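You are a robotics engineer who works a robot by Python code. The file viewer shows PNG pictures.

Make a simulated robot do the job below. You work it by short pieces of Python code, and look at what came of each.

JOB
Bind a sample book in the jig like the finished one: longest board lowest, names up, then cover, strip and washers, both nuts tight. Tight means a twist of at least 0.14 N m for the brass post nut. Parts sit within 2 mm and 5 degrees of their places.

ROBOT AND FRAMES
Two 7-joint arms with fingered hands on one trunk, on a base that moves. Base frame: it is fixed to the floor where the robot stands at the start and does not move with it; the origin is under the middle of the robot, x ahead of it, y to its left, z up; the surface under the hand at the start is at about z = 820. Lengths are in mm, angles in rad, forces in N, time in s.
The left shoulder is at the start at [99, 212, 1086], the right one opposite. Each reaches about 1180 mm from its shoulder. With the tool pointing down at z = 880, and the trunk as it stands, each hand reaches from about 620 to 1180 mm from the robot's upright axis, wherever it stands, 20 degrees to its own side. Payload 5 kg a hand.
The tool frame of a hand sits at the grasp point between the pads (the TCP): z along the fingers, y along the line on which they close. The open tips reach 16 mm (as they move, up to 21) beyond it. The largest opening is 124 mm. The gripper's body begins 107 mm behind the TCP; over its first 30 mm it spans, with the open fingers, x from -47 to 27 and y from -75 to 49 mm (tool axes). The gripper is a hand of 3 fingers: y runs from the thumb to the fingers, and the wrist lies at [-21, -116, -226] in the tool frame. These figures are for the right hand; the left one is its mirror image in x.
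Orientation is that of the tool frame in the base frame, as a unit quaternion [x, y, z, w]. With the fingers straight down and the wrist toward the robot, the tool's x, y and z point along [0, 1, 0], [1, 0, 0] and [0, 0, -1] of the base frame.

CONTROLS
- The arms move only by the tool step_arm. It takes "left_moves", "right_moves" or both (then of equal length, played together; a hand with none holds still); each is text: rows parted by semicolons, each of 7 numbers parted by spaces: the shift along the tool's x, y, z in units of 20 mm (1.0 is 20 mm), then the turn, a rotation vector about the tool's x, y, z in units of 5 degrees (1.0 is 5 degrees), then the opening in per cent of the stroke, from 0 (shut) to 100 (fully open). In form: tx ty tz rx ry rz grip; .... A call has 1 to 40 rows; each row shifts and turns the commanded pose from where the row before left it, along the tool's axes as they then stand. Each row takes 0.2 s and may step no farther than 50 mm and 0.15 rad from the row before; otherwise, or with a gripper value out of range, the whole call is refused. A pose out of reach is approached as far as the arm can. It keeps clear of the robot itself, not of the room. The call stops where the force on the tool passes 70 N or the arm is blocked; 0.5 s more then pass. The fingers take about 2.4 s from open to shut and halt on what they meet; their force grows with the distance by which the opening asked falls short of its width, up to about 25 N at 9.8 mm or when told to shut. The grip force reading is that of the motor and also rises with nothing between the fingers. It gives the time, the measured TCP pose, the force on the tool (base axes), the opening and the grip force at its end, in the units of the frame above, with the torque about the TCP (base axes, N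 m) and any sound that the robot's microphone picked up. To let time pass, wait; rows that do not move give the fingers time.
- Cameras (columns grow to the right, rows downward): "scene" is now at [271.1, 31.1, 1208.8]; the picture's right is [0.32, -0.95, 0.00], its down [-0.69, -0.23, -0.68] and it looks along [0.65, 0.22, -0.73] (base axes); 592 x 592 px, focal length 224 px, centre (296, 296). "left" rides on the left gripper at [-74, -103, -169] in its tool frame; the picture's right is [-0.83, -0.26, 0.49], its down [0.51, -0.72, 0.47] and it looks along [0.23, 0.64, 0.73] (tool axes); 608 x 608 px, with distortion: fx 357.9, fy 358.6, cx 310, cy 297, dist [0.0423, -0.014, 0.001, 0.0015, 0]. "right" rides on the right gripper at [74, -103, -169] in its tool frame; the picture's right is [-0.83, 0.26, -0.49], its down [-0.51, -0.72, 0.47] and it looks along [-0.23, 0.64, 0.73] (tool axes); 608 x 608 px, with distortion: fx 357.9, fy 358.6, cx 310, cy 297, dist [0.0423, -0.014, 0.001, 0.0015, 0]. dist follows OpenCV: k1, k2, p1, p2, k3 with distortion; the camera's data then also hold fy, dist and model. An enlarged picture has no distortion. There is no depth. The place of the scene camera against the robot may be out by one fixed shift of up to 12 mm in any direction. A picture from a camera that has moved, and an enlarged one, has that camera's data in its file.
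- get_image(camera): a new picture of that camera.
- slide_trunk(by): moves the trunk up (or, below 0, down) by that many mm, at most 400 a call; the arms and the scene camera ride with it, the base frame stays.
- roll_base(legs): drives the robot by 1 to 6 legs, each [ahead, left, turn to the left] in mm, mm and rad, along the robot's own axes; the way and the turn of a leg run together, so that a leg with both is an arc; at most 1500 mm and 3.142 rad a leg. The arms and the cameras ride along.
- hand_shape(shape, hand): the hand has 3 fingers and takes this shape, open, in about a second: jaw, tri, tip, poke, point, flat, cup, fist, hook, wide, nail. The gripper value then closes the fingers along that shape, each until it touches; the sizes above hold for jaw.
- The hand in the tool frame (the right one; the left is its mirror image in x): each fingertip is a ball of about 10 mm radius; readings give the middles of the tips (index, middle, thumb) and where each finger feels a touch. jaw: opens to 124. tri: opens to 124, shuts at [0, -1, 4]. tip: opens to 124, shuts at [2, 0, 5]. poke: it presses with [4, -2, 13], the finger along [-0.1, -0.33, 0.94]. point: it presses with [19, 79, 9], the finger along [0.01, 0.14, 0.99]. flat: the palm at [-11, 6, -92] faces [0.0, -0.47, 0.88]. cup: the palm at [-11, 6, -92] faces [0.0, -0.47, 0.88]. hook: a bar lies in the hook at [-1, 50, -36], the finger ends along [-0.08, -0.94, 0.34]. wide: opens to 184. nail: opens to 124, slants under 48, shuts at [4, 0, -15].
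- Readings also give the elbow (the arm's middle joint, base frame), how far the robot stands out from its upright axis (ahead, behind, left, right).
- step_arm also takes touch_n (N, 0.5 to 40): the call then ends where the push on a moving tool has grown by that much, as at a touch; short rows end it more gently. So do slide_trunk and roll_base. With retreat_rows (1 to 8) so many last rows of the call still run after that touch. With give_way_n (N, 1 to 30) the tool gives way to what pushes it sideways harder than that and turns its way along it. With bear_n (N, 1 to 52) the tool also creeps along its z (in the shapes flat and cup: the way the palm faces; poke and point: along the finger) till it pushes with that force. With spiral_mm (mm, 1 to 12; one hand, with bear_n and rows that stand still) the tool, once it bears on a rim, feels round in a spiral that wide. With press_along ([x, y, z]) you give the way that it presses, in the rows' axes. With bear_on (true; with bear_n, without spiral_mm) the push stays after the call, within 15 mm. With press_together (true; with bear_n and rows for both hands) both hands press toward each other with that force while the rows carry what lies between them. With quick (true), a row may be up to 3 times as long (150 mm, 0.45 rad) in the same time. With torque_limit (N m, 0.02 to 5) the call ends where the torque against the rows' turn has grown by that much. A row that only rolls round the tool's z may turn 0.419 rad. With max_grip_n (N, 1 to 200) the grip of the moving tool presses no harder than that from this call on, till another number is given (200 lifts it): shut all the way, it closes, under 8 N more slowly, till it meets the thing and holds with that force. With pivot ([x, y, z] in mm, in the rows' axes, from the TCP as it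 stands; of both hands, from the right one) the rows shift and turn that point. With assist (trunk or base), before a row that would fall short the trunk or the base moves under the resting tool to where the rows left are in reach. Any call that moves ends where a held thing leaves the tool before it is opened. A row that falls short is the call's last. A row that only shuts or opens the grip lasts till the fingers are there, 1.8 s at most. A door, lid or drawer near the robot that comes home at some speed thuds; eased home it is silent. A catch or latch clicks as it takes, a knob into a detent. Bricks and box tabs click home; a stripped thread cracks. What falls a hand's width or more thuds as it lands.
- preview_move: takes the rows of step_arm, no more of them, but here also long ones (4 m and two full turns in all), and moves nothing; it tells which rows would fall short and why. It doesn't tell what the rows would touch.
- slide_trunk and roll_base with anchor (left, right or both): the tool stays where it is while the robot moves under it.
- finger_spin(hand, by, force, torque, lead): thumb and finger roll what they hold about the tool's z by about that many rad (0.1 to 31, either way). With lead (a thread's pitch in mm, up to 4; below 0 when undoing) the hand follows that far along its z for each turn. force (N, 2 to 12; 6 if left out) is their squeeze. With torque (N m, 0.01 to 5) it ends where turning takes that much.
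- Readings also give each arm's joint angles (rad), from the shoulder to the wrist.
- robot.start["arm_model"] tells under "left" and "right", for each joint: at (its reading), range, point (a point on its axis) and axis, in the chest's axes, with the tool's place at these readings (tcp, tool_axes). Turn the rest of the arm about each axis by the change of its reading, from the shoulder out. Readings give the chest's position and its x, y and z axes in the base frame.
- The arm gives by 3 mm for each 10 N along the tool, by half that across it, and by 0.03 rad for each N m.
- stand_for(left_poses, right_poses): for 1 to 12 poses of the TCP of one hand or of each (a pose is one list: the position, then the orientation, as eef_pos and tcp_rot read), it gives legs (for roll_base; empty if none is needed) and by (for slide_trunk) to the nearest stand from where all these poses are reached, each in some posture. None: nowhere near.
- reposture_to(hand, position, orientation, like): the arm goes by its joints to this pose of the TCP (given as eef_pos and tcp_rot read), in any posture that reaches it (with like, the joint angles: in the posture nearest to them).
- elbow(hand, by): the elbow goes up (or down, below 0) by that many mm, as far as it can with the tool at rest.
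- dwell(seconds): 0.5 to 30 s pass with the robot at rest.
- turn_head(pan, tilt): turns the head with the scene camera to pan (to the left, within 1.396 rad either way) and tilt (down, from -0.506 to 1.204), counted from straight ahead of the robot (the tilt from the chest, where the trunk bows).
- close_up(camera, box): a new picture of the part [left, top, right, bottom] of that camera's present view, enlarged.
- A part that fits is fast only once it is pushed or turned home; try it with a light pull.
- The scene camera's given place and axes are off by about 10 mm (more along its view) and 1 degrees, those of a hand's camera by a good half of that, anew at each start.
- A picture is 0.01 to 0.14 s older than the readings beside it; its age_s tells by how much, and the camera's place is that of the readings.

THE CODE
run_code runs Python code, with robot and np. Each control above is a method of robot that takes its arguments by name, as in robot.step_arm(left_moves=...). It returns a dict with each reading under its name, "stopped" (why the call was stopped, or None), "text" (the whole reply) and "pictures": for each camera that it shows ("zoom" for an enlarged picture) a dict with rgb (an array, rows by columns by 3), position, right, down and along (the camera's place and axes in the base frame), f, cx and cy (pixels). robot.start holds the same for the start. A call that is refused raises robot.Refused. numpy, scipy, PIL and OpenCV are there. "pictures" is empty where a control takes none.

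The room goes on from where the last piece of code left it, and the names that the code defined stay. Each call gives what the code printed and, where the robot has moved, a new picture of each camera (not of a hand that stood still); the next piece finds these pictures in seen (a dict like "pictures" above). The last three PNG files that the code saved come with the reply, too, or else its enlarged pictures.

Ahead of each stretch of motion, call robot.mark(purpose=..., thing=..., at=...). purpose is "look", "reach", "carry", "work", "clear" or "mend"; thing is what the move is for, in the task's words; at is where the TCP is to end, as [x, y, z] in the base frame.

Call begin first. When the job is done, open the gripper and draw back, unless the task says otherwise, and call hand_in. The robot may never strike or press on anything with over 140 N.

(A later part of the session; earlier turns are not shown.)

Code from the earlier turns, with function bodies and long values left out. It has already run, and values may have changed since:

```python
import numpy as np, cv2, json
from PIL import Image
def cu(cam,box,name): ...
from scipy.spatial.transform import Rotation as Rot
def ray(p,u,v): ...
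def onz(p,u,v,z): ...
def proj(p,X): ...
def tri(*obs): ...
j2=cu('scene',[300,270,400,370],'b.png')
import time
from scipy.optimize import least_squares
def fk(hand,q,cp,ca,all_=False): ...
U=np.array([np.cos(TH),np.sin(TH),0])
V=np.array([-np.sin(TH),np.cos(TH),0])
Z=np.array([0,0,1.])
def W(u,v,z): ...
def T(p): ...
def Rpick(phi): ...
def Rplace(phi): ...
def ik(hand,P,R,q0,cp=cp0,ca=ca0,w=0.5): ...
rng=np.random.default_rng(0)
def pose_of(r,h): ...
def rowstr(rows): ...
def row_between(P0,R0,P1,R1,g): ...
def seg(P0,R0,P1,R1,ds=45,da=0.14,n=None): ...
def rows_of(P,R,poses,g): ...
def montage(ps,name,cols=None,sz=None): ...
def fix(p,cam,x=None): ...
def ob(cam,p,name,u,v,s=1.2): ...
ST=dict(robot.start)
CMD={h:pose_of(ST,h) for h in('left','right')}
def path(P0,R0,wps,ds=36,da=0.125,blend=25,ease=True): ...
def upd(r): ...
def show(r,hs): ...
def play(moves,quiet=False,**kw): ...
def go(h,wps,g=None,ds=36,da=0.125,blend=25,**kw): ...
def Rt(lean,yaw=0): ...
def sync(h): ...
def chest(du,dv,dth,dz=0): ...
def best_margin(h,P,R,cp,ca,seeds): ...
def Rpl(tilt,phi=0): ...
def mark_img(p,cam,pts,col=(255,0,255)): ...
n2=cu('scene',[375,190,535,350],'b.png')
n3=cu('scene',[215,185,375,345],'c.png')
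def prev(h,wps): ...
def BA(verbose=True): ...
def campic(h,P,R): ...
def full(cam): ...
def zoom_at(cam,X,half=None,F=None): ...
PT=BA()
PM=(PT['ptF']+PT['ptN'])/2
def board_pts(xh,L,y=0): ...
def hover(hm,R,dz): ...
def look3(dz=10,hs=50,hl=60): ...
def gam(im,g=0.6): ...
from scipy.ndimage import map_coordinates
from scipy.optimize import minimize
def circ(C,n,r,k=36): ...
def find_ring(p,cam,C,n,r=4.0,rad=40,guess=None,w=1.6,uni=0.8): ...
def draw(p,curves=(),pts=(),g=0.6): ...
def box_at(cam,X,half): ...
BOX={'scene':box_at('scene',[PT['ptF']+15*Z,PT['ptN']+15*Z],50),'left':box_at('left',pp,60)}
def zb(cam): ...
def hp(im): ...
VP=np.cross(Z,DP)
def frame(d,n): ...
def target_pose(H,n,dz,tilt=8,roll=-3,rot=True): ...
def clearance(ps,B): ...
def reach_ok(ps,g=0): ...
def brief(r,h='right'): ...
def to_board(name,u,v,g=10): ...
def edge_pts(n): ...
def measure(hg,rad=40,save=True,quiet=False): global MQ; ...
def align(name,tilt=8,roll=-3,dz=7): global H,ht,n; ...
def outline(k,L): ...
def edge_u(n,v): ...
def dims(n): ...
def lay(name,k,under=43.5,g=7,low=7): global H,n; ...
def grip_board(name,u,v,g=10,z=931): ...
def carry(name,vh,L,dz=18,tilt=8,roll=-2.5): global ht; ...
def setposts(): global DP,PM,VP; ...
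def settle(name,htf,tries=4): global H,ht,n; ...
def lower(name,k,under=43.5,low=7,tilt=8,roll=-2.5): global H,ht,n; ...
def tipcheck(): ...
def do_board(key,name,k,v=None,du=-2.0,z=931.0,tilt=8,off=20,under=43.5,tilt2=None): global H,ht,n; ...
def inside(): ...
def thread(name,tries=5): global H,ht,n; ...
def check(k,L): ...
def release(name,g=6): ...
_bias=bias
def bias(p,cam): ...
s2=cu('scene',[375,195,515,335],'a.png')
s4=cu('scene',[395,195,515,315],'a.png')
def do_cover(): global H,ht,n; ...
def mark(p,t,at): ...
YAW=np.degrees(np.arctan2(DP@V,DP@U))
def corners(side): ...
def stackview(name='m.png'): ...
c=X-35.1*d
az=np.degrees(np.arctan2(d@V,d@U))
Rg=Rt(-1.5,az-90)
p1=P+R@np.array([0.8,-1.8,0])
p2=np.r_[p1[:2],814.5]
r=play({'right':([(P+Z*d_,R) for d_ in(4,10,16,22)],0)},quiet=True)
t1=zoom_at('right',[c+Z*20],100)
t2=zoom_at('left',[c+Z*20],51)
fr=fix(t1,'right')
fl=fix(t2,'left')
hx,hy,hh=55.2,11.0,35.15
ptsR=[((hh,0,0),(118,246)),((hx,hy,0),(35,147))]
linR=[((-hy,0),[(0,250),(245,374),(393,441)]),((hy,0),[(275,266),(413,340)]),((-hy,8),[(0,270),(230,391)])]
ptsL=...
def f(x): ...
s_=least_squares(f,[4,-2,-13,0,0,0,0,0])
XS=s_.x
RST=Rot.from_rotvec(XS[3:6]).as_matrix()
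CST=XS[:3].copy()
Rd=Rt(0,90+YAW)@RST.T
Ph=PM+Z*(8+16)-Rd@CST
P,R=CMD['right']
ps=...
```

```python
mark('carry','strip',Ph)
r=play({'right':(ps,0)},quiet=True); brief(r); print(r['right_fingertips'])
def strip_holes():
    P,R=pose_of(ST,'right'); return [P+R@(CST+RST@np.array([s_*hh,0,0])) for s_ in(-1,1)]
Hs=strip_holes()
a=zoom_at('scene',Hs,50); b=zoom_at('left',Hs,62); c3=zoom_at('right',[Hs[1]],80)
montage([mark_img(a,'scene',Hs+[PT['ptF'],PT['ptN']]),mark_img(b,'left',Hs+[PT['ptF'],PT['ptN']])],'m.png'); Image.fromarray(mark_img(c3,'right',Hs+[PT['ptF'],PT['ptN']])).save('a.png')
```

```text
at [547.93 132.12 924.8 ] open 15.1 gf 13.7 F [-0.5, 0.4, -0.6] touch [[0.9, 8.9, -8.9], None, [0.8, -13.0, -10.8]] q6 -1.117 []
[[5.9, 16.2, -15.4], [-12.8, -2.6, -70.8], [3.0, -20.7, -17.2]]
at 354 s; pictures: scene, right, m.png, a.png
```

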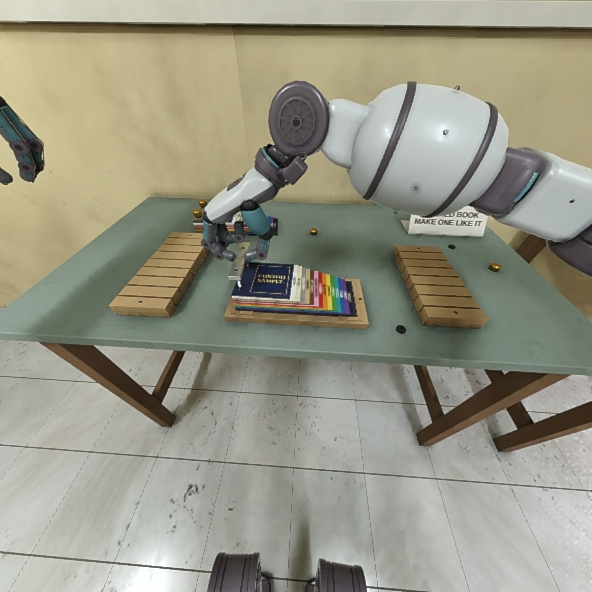

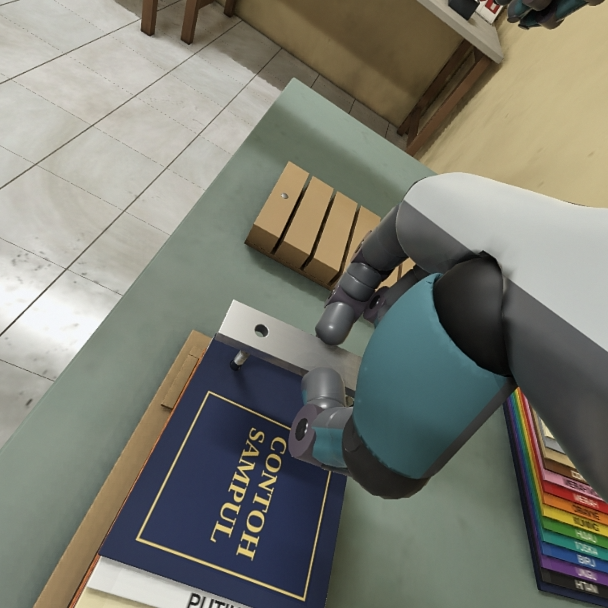

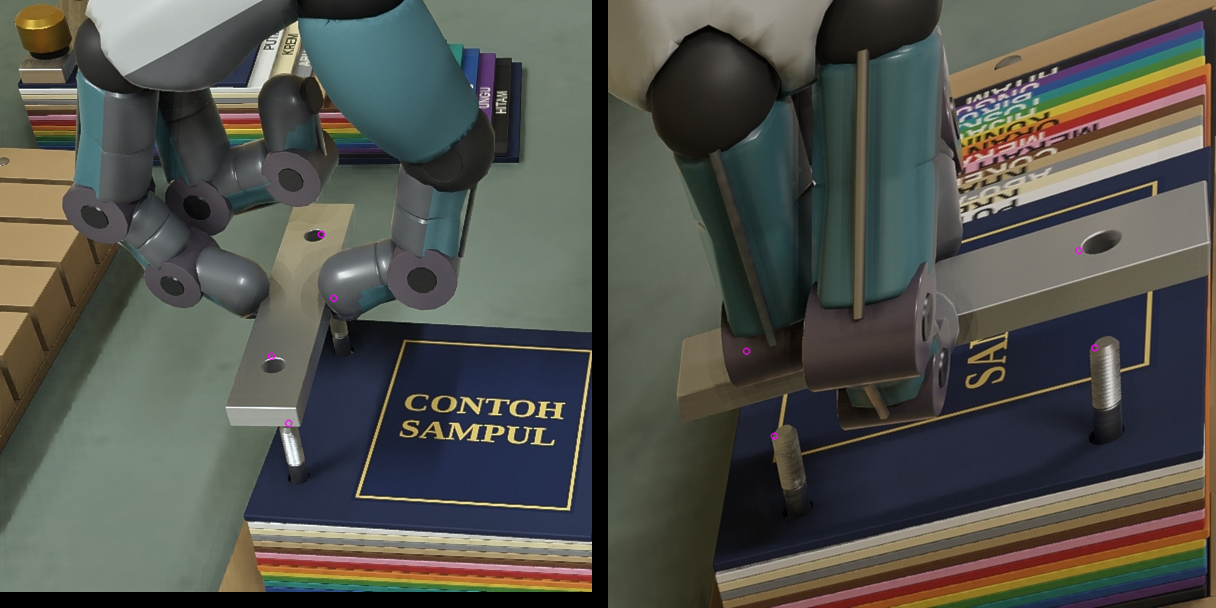

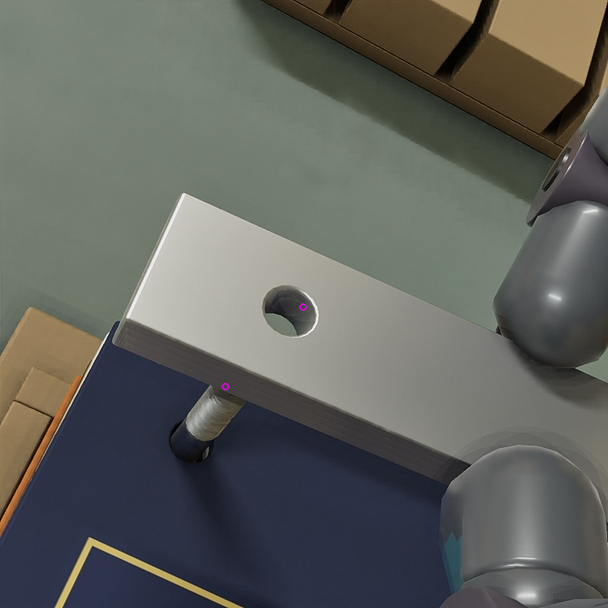

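```python
def measure_strip(rad=25,show_=True):
    global CST,RST,SQ
    P,R=pose_of(ST,'right'); Hs=strip_holes(); nn=-(R@RST)[:,2]
    p0=zb('left'); bl,q=bias(p0,'left'); bsn=bias(None,'scene')[0]
    a=zoom_at('scene',Hs,50); b=zoom_at('left',[Hs[1],PM],55); bl=bl*b['f']/p0['f']; fa,fb=fix(a,'scene'),fix(b,'left')
    rF=find_ring(a,'scene',Hs[0],nn,rad=rad*0.5,guess=proj(fa,Hs[0])[0]+bsn); rN=find_ring(a,'scene',Hs[1],nn,rad=rad*0.5,guess=proj(fa,Hs[1])[0]+bsn)
    rL=find_ring(b,'left',Hs[1],nn,rad=rad,guess=proj(fb,Hs[1])[0]+bl)
    N,e=tri((fa,*(rN[0]-bsn)),(fb,*(rL[0]-bl))); o,d_=ray(fa,*(rF[0]-bsn)); w=o-N; B_=w@d_; t=-B_+np.sqrt(B_**2-(w@w-70.3**2)); F=o+t*d_
    ax=(N-F)/70.3; Rw=R@RST; y=Rw[:,1]-(Rw[:,1]@ax)*ax; y/=np.linalg.norm(y); Rw=np.stack([ax,y,np.cross(ax,y)],1)
    RST=R.T@Rw; CST=R.T@((F+N)/2-P); dn=Rw[:,2]*8
    SQ=dict(F=T(F+dn-PT['ptF']),N=T(N+dn-PT['ptN']),sc=[round(x[1]) for x in(rF,rN,rL)])
    print('hole bottoms F',SQ['F'].round(1),'N',SQ['N'].round(1),'res',e,SQ['sc'],'q %.2f'%q,'tool',CST.round(1),np.degrees(Rot.from_matrix(RST).as_rotvec()).round(1))
    if show_:
        ims=[]
        for p,f_,bs,cur,s in((a,fa,bsn,[rF[2],rN[2]],2.0),(b,fb,bl,[rL[2]],1.0)):
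            box=[(F+N)/2+np.array([x,y_,z_])@Rw.T for x in(-55.2,55.2) for y_ in(-11,11) for z_ in(0,8)]
            cur=cur+[proj(f_,circ(PT[k]-Z*z_,Z,r_))+bs for k in('ptF','ptN') for z_,r_ in((0,2),(17.6,3))]
            im=gam(p['rgb'],0.7)
            if s>1: c0=np.round(proj(f_,PM+Z*5)[0]).astype(int)-[100,150]; im=im[c0[1]:c0[1]+304,c0[0]:c0[0]+200]
            else: c0=np.array([0,0])
            im=cv2.resize(im,None,fx=s,fy=s,interpolation=cv2.INTER_CUBIC); tr=lambda E:(E-c0+0.5)*s-0.5
            for E in cur: cv2.polylines(im,[np.round(tr(E)*16).astype(np.int32)],True,(0,255,0),1,cv2.LINE_AA,4)
            for x in tr(proj(f_,np.array(box))+bs): cv2.circle(im,(int(x[0]*16),int(x[1]*16)),40,(255,0,255),1,cv2.LINE_AA,4)
            ims.append(im)
        montage(ims,'m.png')
measure_strip(rad=30)
```

```text
hole bottoms F [-0.4  2.8 19.2] N [-0.4  0.5 16.9] res [0.0, 0.0] [22, 16, 16] q 0.80 tool [  6.6  -1.7 -11.9] [ 0.7 -5.4 -3.4]
at 354 s; pictures: m.png
```

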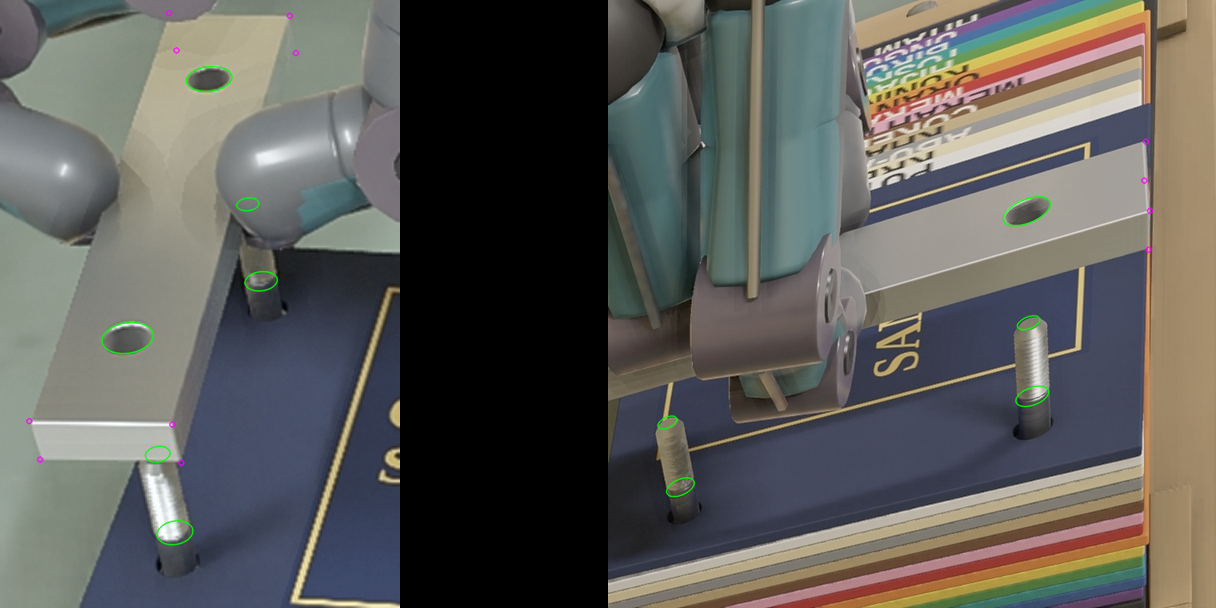

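```python
def strip_target(dz,pitch=1.2,rot=True):
    P,R=pose_of(ST,'right'); Rw=R@RST
    Rwt=Rot.from_rotvec(-VP*np.radians(pitch)).as_matrix()@Rt(0,90+YAW) if rot else Rw
    M=Rwt@Rw.T; Cb=P+R@CST+Rw[:,2]*8; Pn=PM+Z*dz+M@(P-Cb)
    return CMD['right'][0]+(Pn-P),M@CMD['right'][1]
sync('right'); Pt,Rq=strip_target(4.5)
mark('carry','strip',Pt)
r=play({'right':(seg(*CMD['right'],Pt,Rq,n=3)+[(Pt,Rq)],0)},quiet=True); brief(r)
measure_strip(rad=18)
```

```text
at [547.32 130.93 911.5 ] open 15.1 gf 14.1 F [-0.4, -0.9, -0.9] touch [[0.7, 9.2, -9.0], None, [1.1, -12.9, -11.7]] q6 -1.087 []
hole bottoms F [0.1 0.2 5.2] N [ 0.1 -0.3  3.8] res [0.0, 0.0] [20, 17, 20] q 0.80 tool [  5.4  -2.4 -11.8] [ 0.7 -5.1 -3.4]
at 355 s; pictures: scene, right, m.png
```

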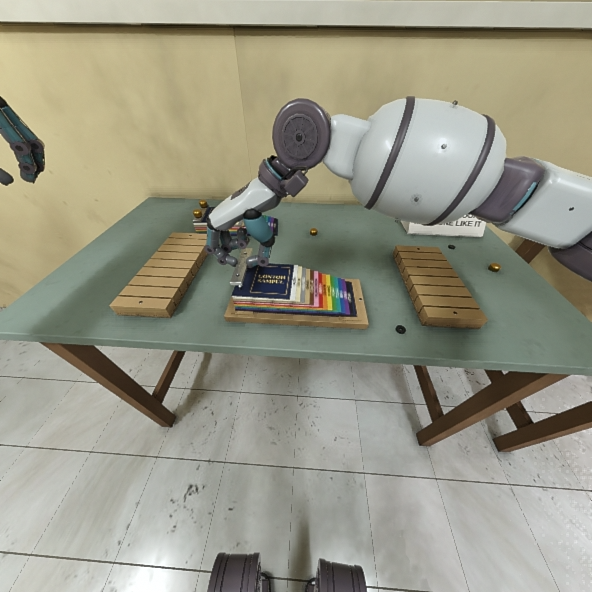

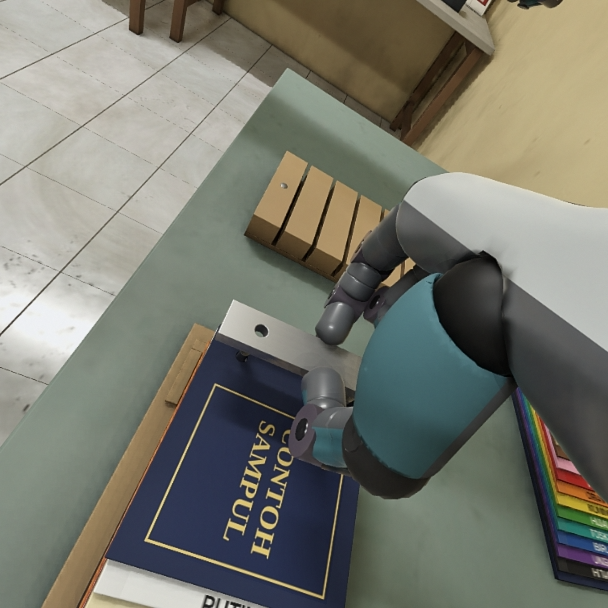

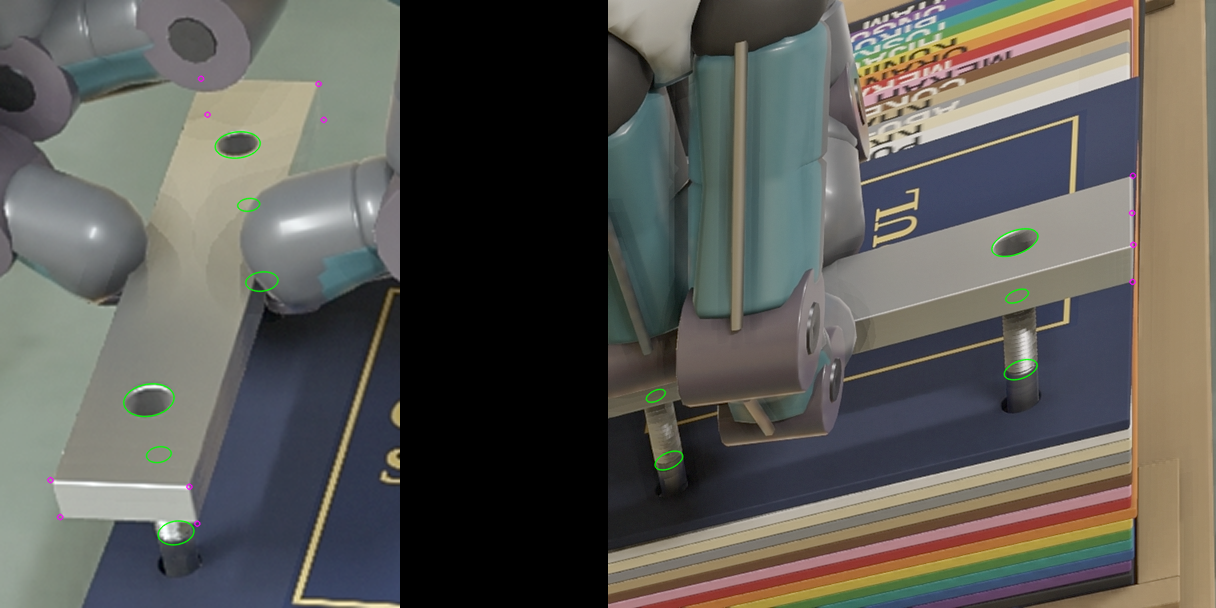

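```python
sync('right'); P,R=CMD['right']; p2=P+W(-0.1,0,-9)
mark('carry','strip',p2)
r=play({'right':(seg(P,R,p2,R,n=5),0)},quiet=True,touch_n=2.5); brief(r)
measure_strip(rad=22)
```

```text
at [548.02 130.85 900.9 ] open 15.1 gf 13.9 F [0.1, 0.6, -1.3] touch [[1.1, 9.4, -8.6], None, [1.8, -12.7, -11.2]] q6 -1.08 []
hole bottoms F [-0.8  0.1 -3.4] N [-0.8 -0.3 -4.8] res [0.0, 0.0] [19, 19, 21] q 0.81 tool [  7.2  -2.3 -13.7] [ 0.7 -5.1 -3.2]
at 356 s; pictures: scene, right, m.png
```

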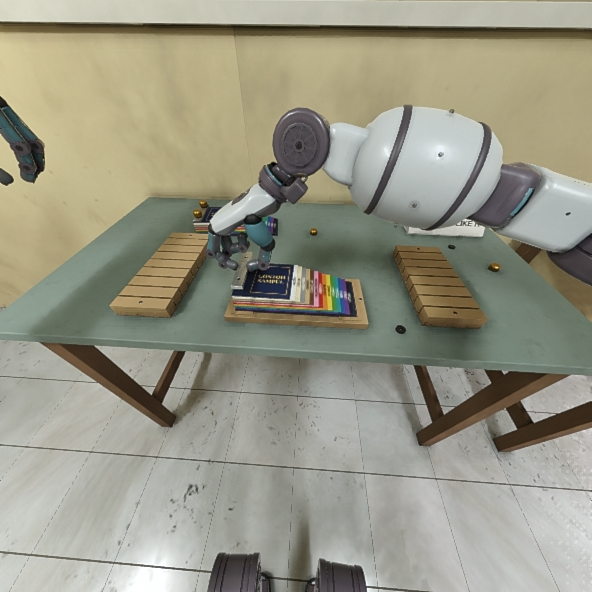

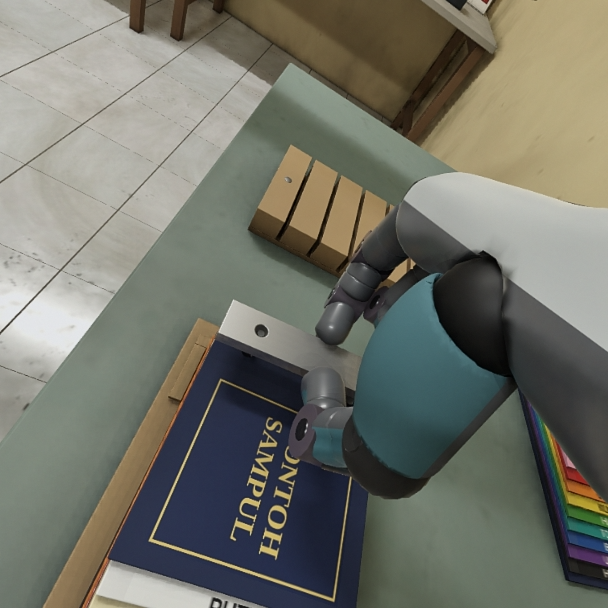

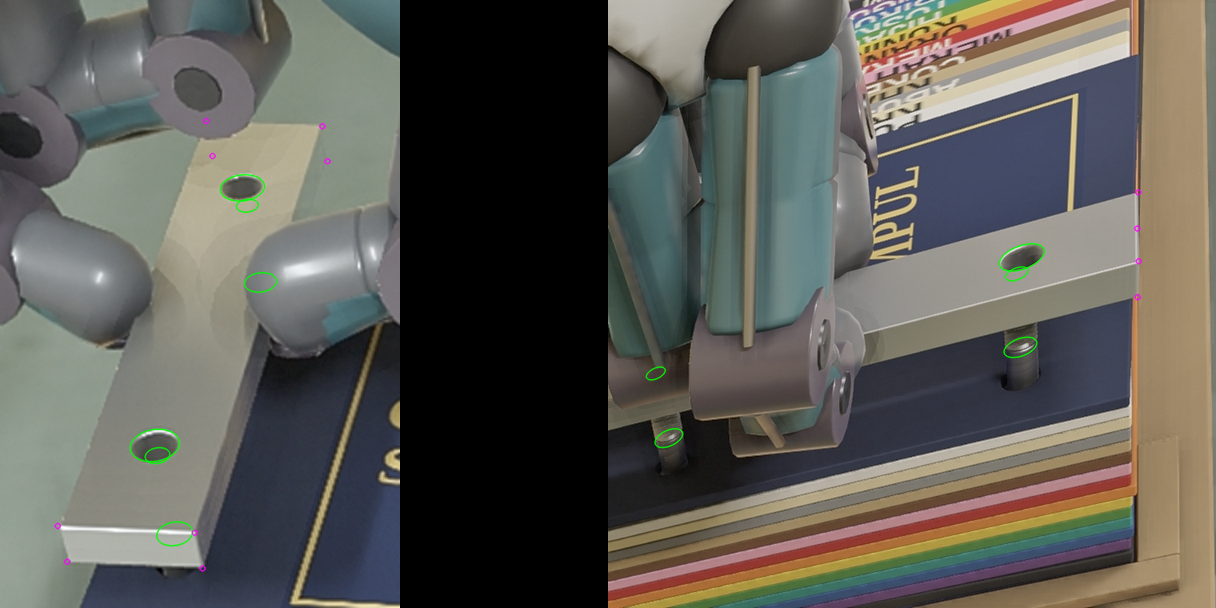

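```python
sync('right'); P,R=CMD['right']; p2=P+W(0.6,0,-23.5)
mark('carry','strip',p2)
r=play({'right':(seg(P,R,p2,R,n=7),0)},quiet=True,touch_n=3.5); brief(r)
montage([gam(zb(c_)['rgb'],0.7)[100:500,60:560] for c_ in BOX],'m.png')
```

```text
right uvz [547.78 131.54 880.3 ] err [-0.84  0.68  2.9 ] [ 0.17  0.06 -0.42] open 15.8 gf 14.0 F [0.3, 0.0, -1.2] Tq [-0.04, 0.02, 0.0] elbow [ 457.29 -411.3  1049.1 ] q [2.091, 0.508, -1.415, 1.894, 1.681, -1.054, -0.154]
  t 358.5 stopped: stopped in row 7 (right hand): the force on the tool changed by as much as was asked; the commanded pose now lies on the row's line, as far along as the tool got ["right joints allow a turn about the tool's z of: [2.967, -2.967]", "stopped in row 7 (right hand): the force on the tool changed by as much as was asked; the commanded pose now lies on the row's line, as far along as the tool got"]
  resync right
  at [547.78 131.54 880.3 ] open 15.8 gf 14.0 F [0.3, 0.0, -1.2] touch [[1.7, 9.1, -9.5], None, [0.8, -13.5, -11.7]] q6 -1.054 []
at 358 s; pictures: scene, right, m.png
```

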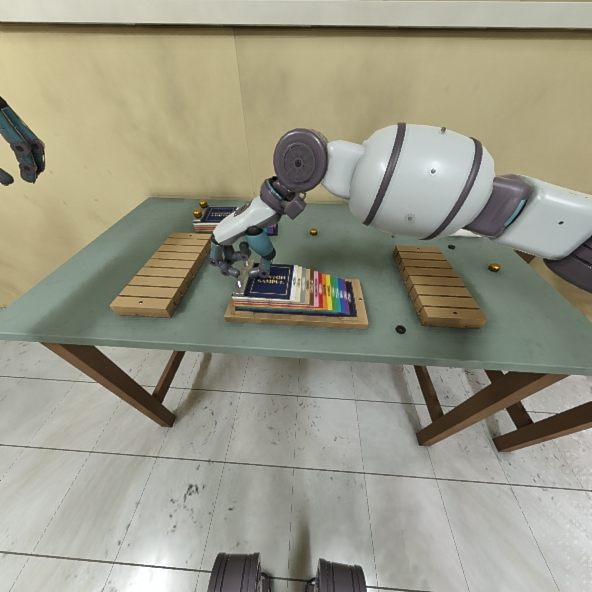

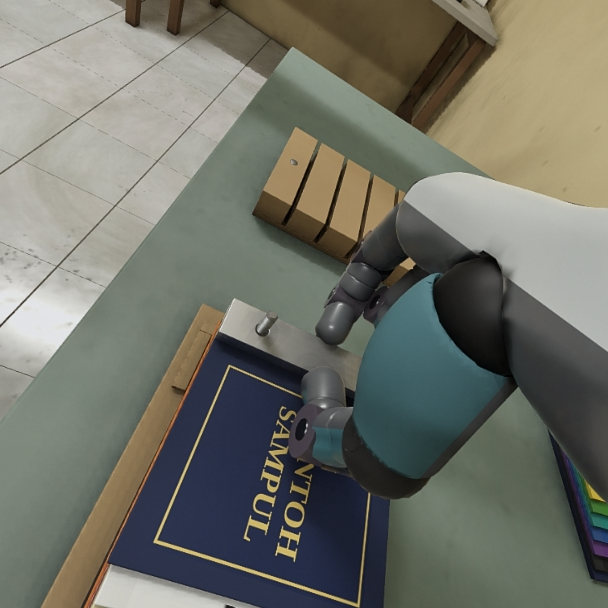

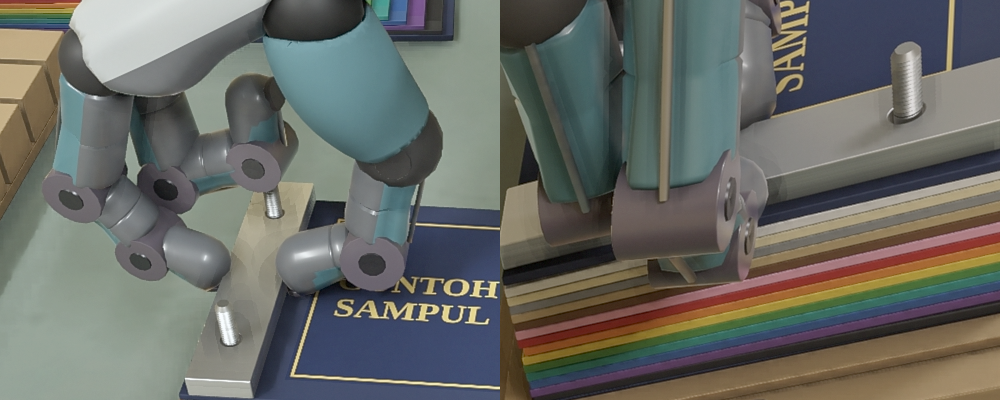

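```python
sync('right'); P,R=CMD['right']
mark('clear','strip',P+Z*45)
r=play({'right':([(P+Z*1.5,R),(P+Z*3,R),(P+Z*10,R),(P+Z*25,R),(P+Z*45,R)],25)},quiet=True); brief(r)
s7=cu('scene',[350,270,450,370],'a.png'); s8=cu('scene',[420,205,520,305],'b.png')
print('w1',T(onz(fix(j2,'scene'),520,482,826)),T(onz(fix(s2,'scene'),108,569,826)),T(onz(fix(n2,'scene'),97,512,826)))
print('w2',T(onz(fix(s4,'scene'),285,247,826)),'nut2',T(onz(fix(s4,'scene'),503,339,837)))
print('rack',T(onz(fix(s2,'scene'),200,555,821)),T(onz(fix(s2,'scene'),440,568,821)),T(onz(fix(s4,'scene'),240,284,846)),'sign',T(onz(fix(s4,'scene'),438,200,821)),'jig',T(onz(fix(n3,'scene'),565,530,821)))
```

```text
at [547.08 131.61 924.8 ] open 32.0 gf 0.1 F [-0.9, -0.2, -0.2] touch None q6 -1.107 []
w1 [ 475.86 -206.01  826.  ] [ 475.39 -205.86  826.  ] [ 476.37 -205.8   826.  ]
w2 [ 810.34 -449.99  826.  ] nut2 [ 706.3  -517.71  837.  ]
rack [ 491.61 -257.95  821.  ] [ 492.13 -377.12  821.  ] [ 734.67 -383.12  846.  ] sign [ 887.71 -585.96  821.  ] jig [ 475.52 -137.91  821.  ]
at 360 s; pictures: scene, right, a.png, b.png
```

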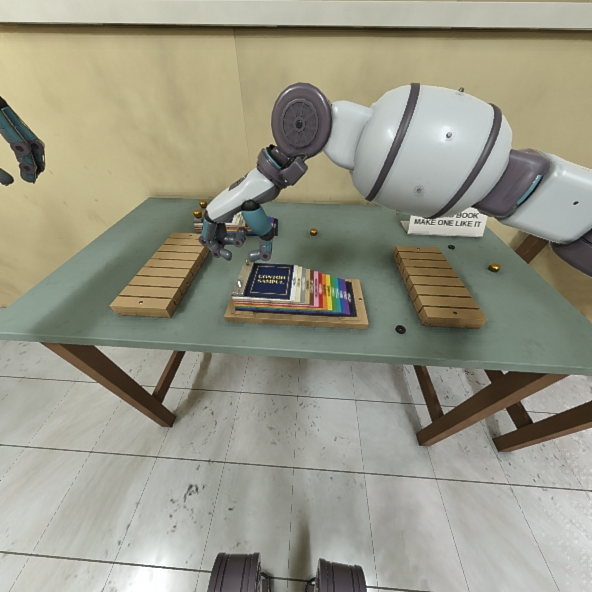

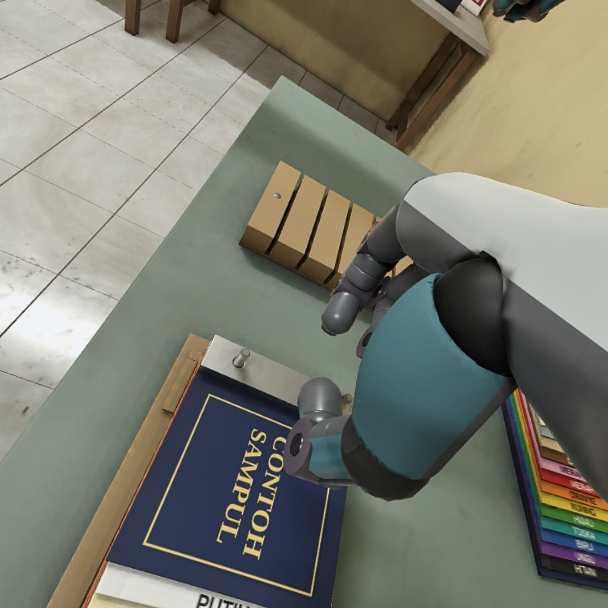

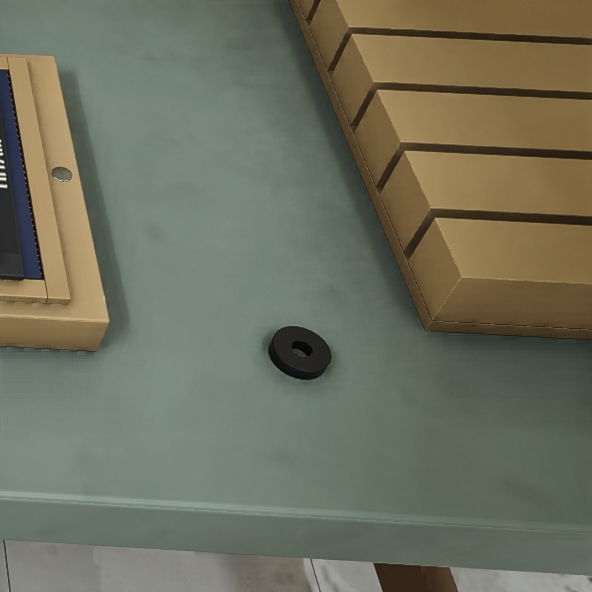

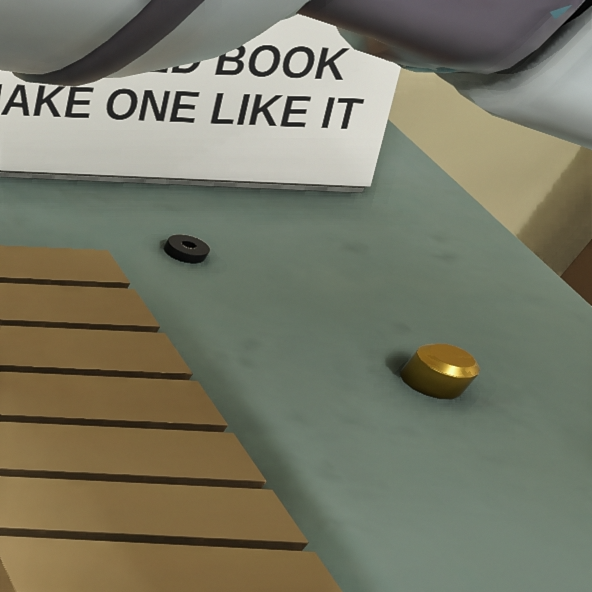

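```python
PC=np.array([3.8,-1.0,0])
def over(X,R,z): return np.r_[(X-R@PC)[:2],z]
def washer_in_right(X,rad=30,name='a.png',ro=10.7):
    p=zoom_at('right',[X],51); c,s,E=find_ring(p,'right',X,Z,r=3.6,rad=rad,uni=0.5); f_=fix(p,'right'); Xn=onz(f_,*c,X[2])
    im=draw(p,[E,proj(f_,circ(Xn,Z,ro)),proj(f_,circ(Xn-Z*5,Z,ro))],[],0.5); Image.fromarray(im[104:504,104:504]).save(name); print('washer',T(Xn),'score',round(s)); return Xn
W1=W(475.9,-205.9,826); Rw1=Rt(-1.5,55)
sync('right'); ps=path(*CMD['right'],[(W(530,60,935),Rt(0,85)),(over(W1,Rw1,900)+W(0,25,0),Rw1),(over(W1,Rw1,870),Rw1),(over(W1,Rw1,838),Rw1)],ds=32,blend=25)
print([tuple(T(p).round()) for p,_ in ps[-9:]])
reach_ok(ps); mark('reach','washer',over(W1,Rw1,815))
r=play({'right':(ps,25)},quiet=True); brief(r); print(r['right_fingertips'])
W1n=washer_in_right(W1)
```

```text
[(np.float64(506.0), np.float64(-53.0), np.float64(919.0)), (np.float64(500.0), np.float64(-82.0), np.float64(915.0)), (np.float64(495.0), np.float64(-110.0), np.float64(910.0)), (np.float64(489.0), np.float64(-139.0), np.float64(906.0)), (np.float64(483.0), np.float64(-168.0), np.float64(902.0)), (np.float64(480.0), np.float64(-191.0), np.float64(888.0)), (np.float64(480.0), np.float64(-205.0), np.float64(864.0)), (np.float64(480.0), np.float64(-207.0), np.float64(847.0)), (np.float64(480.0), np.float64(-207.0), np.float64(838.0))]
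  at [ 481.53 -209.33  839.5 ] open 32.0 gf 0.0 F [0.3, -0.3, -0.2] touch None q6 -0.901 []
[[2.7, 24.1, -15.1], [-13.1, -4.2, -57.4], [2.9, -26.4, -17.8]]
washer [ 476.33 -205.68  826.  ] score 12
at 363 s; pictures: scene, right, a.png
```

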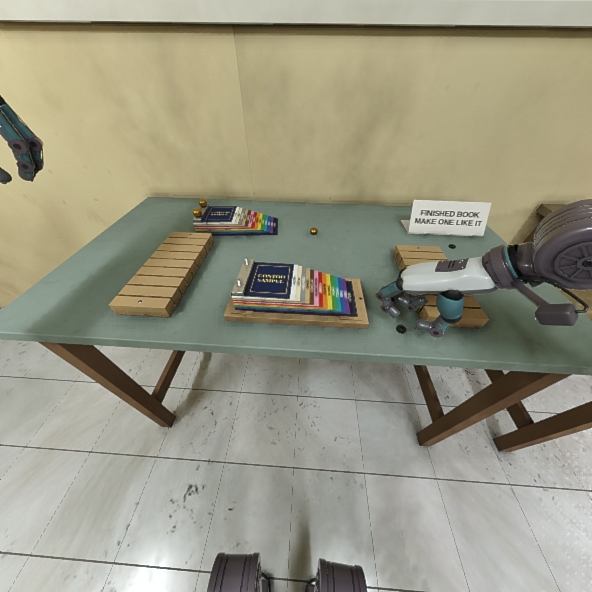

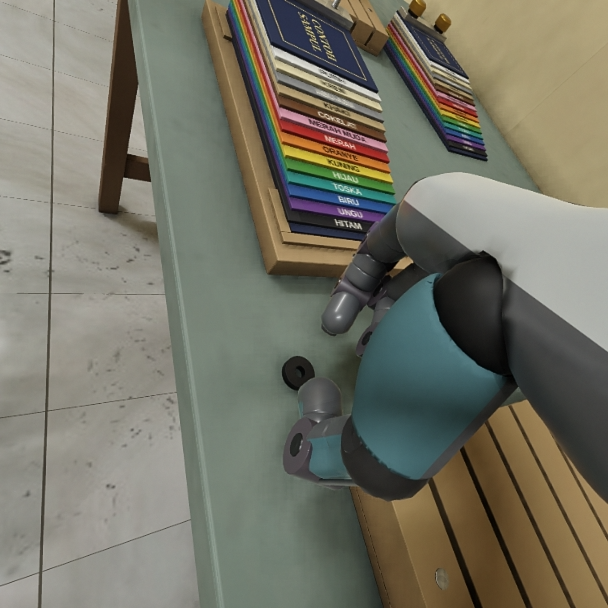

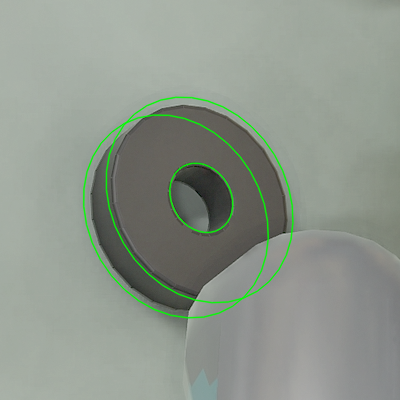

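```python
def nail_pick(X,Rg,g,grip,bear=4,thing='washer',zt=814.0):
    sync('right'); P,R=CMD['right']; p1=over(X,Rg,min(T(P)[2]-4,826)); p2=over(X,Rg,zt)
    r=play({'right':(seg(P,R,p1,Rg,n=2)+[(p1,Rg)]+seg(p1,Rg,p2,Rg,n=3),g)},quiet=True,touch_n=3); brief(r)
    sync('right'); P,R=CMD['right']; e=(over(X,Rg,0)-P)*[1,1,0]; print('  off',T(e))
    r=play({'right':([(P,R)],g)},quiet=True,bear_n=bear); P,R=CMD['right']
    r=play({'right':([(P,R)]*5,0)},quiet=True,bear_n=bear,max_grip_n=grip); brief(r); print(r['right_fingertips'])
nail_pick(W1n,Rw1,25,8)
sync('right'); P,R=CMD['right']; mark('carry','washer',P+Z*24)
r=play({'right':([(P+Z*d_,R) for d_ in(4,10,17,24)],0)},quiet=True); brief(r); print(r['right_fingertips'])
P,R=pose_of(ST,'right'); X=P+R@np.array([3.8,-1.5,-10]); t1=zoom_at('right',[X],51); t2=zoom_at('scene',[X],50); montage([gam(t1['rgb'],0.5)[104:504,104:504],gam(t2['rgb'],0.5)[96:496,96:496]],'m.png')
```

```text
at [ 481.09 -206.64  813.9 ] open 32.0 gf 0.2 F [0.1, -0.6, 0.8] touch [[8.5, 20.2, -5.2], None, None] q6 -0.866 []
  off [-1.07 -0.41  0.  ]
  resync right
  resync right
  at [ 480.58 -206.61  815.5 ] open 13.9 gf 4.8 F [0.6, 0.8, 2.6] touch [[4.8, 7.3, -8.2], None, [4.0, -11.8, -10.8]] q6 -0.864 []
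[[5.8, 15.4, -15.1], [-12.5, -4.6, -59.1], [3.4, -18.8, -16.6]]
  at [ 479.9  -206.02  837.9 ] open 9.7 gf 7.7 F [-0.5, 0.5, -0.3] touch [[1.4, 7.0, -6.2], None, [-0.1, -11.7, -5.5]] q6 -0.902 []
[[5.3, 13.7, -14.3], [-12.8, -3.2, -71.3], [3.3, -18.7, -16.1]]
at 369 s; pictures: scene, right, m.png
```

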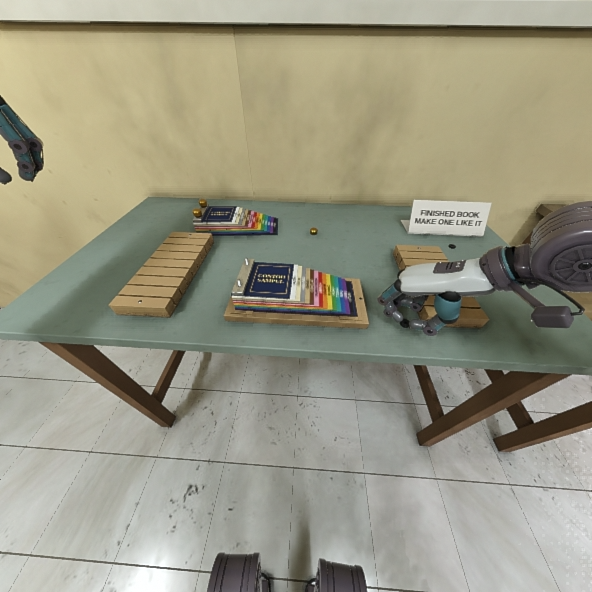

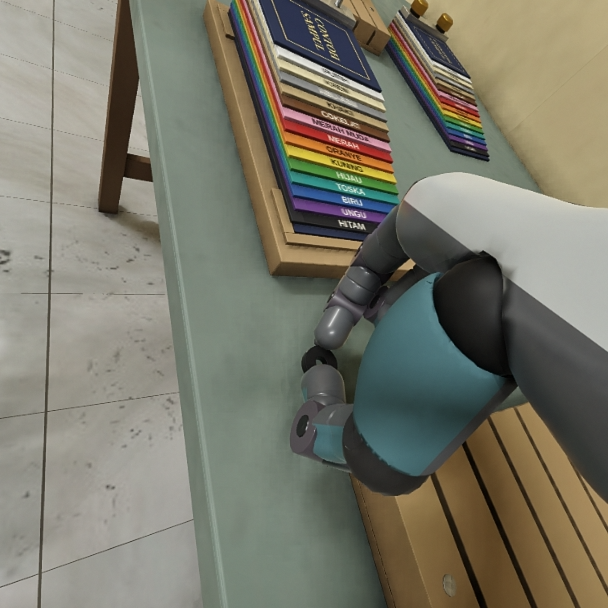

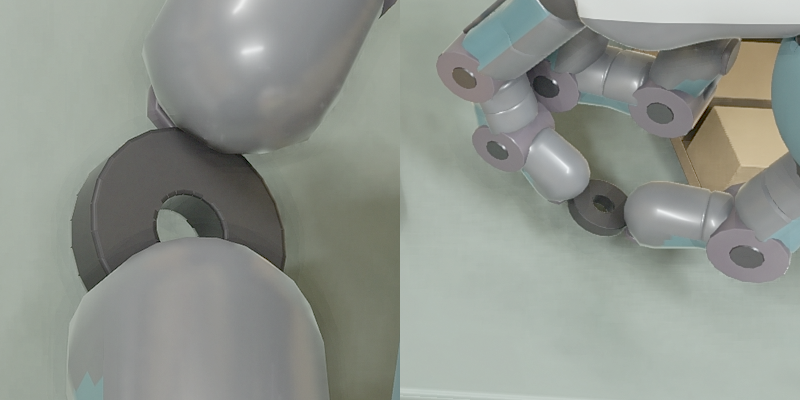

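```python
def edge_img(p,sig):
    g=np.log(p['rgb'].astype(np.float32).mean(2)+12); g=cv2.GaussianBlur(g,(0,0),sig)
    return cv2.Sobel(g,cv2.CV_32F,1,0)/8*sig,cv2.Sobel(g,cv2.CV_32F,0,1)/8*sig
def curves_of(C,nn,f_,spec):
    out=[]
    for dz,r_,mode in spec:
        X=circ(C-nn*dz,nn,r_,48); E=proj(f_,X); vis=np.ones(48,bool)
        facing=((X-(C-nn*dz))@(f_['position']-C))>0
        if mode=='front': vis=facing
        if mode=='back': vis=~facing
        out.append((E,vis))
    return out
def fit_round(views,C0,n0,spec,free_n=True,sigs=(4,2.2,1.2),prior=3.0):
    a_=np.cross(n0,V+0.01*U); a_/=np.linalg.norm(a_); b_=np.cross(n0,a_); x=np.zeros(5)
    def get(x):
        nn=n0+(x[3]*a_+x[4]*b_)*0.1*free_n; return C0+x[:3],nn/np.linalg.norm(nn)
    for sg in sigs:
        EI=[edge_img(p,max(sg*w,0.9)) for p,cam,bs,w in views]; FF=[fix(p,cam) for p,cam,bs,w in views]
        def cost(x):
            C,nn=get(x); tot=0
            for (p,cam,bs,w),(gx,gy),f_ in zip(views,EI,FF):
                for E,vis in curves_of(C,nn,f_,spec):
                    E=E+bs; t=np.roll(E,-1,0)-np.roll(E,1,0); t/=np.linalg.norm(t,axis=1)[:,None]+1e-9
                    g=map_coordinates(gx,[E[:,1],E[:,0]],order=1)*t[:,1]-map_coordinates(gy,[E[:,1],E[:,0]],order=1)*t[:,0]
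                    tot+=np.tanh(np.abs(g[vis])/0.08).sum()
            return -tot+0.5*np.sum((x[:3]/prior)**2)+0.05*np.sum(x[3:]**2)
        best=None
        for k in range(6 if sg==sigs[0] else 1):
            x0=x+(rng.normal(size=5)*[1.2,1.2,1.2,0.8,0.8] if k else 0)
            s_=minimize(cost,x0,method='Nelder-Mead',options=dict(initial_simplex=np.r_[[x0],x0+np.eye(5)*0.25*sg],xatol=0.02,fatol=0.02,maxfev=500))
            if best is None or s_.fun<best.fun: best=s_
        x=best.x
    C,nn=get(x); ims=[]
    for (p,cam,bs,w),f_ in zip(views,FF):
        c0=np.round(proj(f_,C)[0]+bs).astype(int); hw=int(16*f_['f']/((C-f_['position'])@f_['along'])*1.45); s=400/(2*hw)
        pad=cv2.copyMakeBorder(gam(p['rgb'],0.5),400,400,400,400,cv2.BORDER_CONSTANT)
        im=cv2.resize(pad[400+c0[1]-hw:400+c0[1]+hw,400+c0[0]-hw:400+c0[0]+hw],(400,400),interpolation=cv2.INTER_CUBIC)
        for E,vis in curves_of(C,nn,f_,spec):
            for q in((E+bs-(c0-hw)+0.5)*s-0.5)[vis]: cv2.circle(im,(int(q[0]*16),int(q[1]*16)),16,(0,255,0),-1,cv2.LINE_AA,4)
        ims.append(im)
    return C,nn,-best.fun,ims
WSPEC=[(0,10.0,'all'),(0,3.5,'all'),(5,10.0,'front')]
t0=time.time()
C,nn,sc,ims=fit_round([(t1,'right',np.zeros(2),1),(t2,'scene',np.array([0.2,-0.25]),0.4)],P+R@np.array([3,-2.2,-7.5]),-R[:,2],WSPEC)
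montage(ims,'m.png'); print(R.T@(C-P),R.T@nn,T(nn),sc,time.time()-t0)
```

```text
[ 3.03 -3.32 -7.98] [ 0.06 -0.06 -1.  ] [-0.09 -0.03  1.  ] 150.49014152963034 4.4262778759002686
at 369 s; pictures: m.png
```

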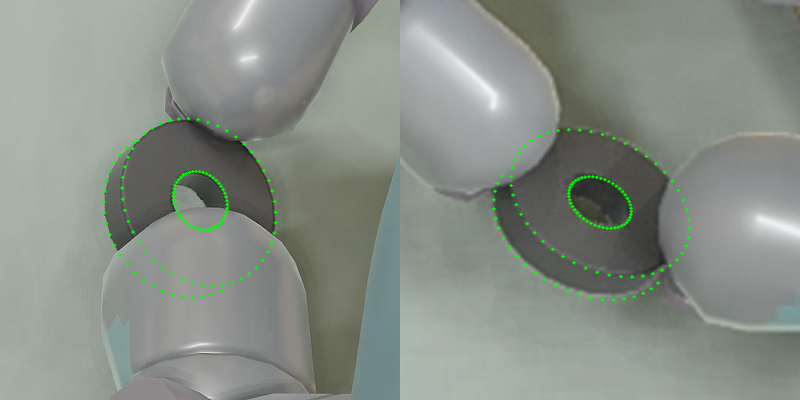

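```python
import inspect
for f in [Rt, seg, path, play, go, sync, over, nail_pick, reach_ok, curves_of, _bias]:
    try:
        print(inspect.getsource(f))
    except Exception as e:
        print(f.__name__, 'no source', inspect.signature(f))
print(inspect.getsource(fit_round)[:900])
for c in ('scene','left','right'):
    Image.fromarray(full(c)['rgb']).save(c+'.png')
```

```text
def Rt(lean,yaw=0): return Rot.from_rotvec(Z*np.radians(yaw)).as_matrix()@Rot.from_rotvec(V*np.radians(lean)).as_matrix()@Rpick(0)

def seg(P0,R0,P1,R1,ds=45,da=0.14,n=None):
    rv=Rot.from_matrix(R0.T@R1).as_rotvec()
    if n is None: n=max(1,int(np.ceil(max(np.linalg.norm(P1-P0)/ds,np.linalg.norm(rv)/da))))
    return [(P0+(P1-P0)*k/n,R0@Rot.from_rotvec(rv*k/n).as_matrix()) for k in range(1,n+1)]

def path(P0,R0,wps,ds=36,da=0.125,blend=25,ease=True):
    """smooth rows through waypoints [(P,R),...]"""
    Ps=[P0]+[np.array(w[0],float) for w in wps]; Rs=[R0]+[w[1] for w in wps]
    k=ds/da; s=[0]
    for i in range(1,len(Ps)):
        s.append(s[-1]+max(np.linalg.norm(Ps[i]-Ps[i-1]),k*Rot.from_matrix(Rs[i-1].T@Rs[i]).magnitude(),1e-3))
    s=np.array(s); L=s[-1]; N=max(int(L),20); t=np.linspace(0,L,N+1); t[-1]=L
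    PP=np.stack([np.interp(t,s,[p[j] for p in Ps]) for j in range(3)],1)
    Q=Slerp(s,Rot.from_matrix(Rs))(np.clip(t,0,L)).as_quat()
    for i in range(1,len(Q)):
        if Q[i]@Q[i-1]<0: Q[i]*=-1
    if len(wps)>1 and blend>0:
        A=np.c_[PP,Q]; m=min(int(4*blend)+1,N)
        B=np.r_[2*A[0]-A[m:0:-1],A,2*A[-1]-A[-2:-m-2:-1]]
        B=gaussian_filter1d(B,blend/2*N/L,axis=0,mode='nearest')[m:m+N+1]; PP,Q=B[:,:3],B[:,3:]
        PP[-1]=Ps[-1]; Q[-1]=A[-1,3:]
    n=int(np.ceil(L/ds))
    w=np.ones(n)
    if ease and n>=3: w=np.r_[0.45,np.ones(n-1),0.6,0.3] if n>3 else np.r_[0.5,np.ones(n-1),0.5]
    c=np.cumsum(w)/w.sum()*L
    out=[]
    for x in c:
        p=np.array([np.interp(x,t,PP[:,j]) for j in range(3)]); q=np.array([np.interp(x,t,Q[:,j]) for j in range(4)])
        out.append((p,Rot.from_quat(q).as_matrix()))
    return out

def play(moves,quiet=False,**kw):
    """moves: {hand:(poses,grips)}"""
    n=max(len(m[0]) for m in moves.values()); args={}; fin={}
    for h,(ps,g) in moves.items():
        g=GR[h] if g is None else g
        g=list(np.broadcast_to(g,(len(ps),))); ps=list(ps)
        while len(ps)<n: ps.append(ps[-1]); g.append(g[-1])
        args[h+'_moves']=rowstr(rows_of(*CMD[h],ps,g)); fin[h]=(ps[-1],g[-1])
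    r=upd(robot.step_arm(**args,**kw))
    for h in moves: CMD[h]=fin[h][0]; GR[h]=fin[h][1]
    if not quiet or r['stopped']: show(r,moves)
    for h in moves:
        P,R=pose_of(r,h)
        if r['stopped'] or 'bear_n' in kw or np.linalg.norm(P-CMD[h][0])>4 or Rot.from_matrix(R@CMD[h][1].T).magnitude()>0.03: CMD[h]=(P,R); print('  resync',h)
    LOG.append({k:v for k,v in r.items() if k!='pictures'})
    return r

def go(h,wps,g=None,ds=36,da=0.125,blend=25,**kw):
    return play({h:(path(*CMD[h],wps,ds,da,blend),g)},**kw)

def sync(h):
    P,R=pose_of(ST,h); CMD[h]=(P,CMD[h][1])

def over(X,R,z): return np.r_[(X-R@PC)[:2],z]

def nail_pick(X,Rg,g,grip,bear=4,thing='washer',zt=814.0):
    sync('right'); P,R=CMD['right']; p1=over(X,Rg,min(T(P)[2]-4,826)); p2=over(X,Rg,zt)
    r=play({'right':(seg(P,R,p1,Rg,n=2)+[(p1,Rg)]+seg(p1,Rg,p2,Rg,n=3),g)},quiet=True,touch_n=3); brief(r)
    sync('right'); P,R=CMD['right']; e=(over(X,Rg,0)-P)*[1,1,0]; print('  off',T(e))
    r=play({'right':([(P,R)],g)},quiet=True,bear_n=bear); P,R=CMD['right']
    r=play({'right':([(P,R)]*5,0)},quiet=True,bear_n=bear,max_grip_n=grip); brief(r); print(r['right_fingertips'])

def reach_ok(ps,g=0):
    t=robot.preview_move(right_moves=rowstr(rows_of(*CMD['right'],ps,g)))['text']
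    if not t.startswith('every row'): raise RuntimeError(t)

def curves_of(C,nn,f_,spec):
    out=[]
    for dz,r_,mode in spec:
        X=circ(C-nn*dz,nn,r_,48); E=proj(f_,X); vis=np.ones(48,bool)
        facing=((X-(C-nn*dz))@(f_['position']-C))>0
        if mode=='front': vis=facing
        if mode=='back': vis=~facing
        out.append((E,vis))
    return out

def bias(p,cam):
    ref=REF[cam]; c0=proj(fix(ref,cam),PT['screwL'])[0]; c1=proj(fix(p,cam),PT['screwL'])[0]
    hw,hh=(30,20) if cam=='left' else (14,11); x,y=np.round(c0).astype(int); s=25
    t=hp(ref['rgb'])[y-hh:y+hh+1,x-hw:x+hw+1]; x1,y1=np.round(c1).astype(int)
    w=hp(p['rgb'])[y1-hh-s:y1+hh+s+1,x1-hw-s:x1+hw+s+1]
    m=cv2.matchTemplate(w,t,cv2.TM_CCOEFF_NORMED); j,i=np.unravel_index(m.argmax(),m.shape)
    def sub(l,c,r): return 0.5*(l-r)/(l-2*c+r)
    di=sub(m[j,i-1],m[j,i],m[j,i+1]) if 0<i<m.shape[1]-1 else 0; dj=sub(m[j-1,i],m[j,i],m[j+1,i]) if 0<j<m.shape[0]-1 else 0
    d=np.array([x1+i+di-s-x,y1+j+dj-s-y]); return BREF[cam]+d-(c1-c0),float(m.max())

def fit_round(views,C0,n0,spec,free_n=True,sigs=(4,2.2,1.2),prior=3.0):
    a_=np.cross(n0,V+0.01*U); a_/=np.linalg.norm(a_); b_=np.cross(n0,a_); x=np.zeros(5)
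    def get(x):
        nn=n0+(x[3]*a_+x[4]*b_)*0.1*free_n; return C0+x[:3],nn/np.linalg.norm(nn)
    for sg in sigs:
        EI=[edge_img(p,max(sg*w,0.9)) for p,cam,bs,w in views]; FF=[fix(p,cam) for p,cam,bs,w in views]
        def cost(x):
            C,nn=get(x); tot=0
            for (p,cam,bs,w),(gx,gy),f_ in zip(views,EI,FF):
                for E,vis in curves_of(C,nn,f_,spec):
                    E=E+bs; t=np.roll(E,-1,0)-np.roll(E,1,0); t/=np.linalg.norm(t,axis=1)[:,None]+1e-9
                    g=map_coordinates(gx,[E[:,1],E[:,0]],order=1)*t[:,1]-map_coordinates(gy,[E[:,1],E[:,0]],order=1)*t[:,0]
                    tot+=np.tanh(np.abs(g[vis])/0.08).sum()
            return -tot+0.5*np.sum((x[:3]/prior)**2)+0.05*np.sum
at 369 s; pictures: scene.png, left.png, right.png
```

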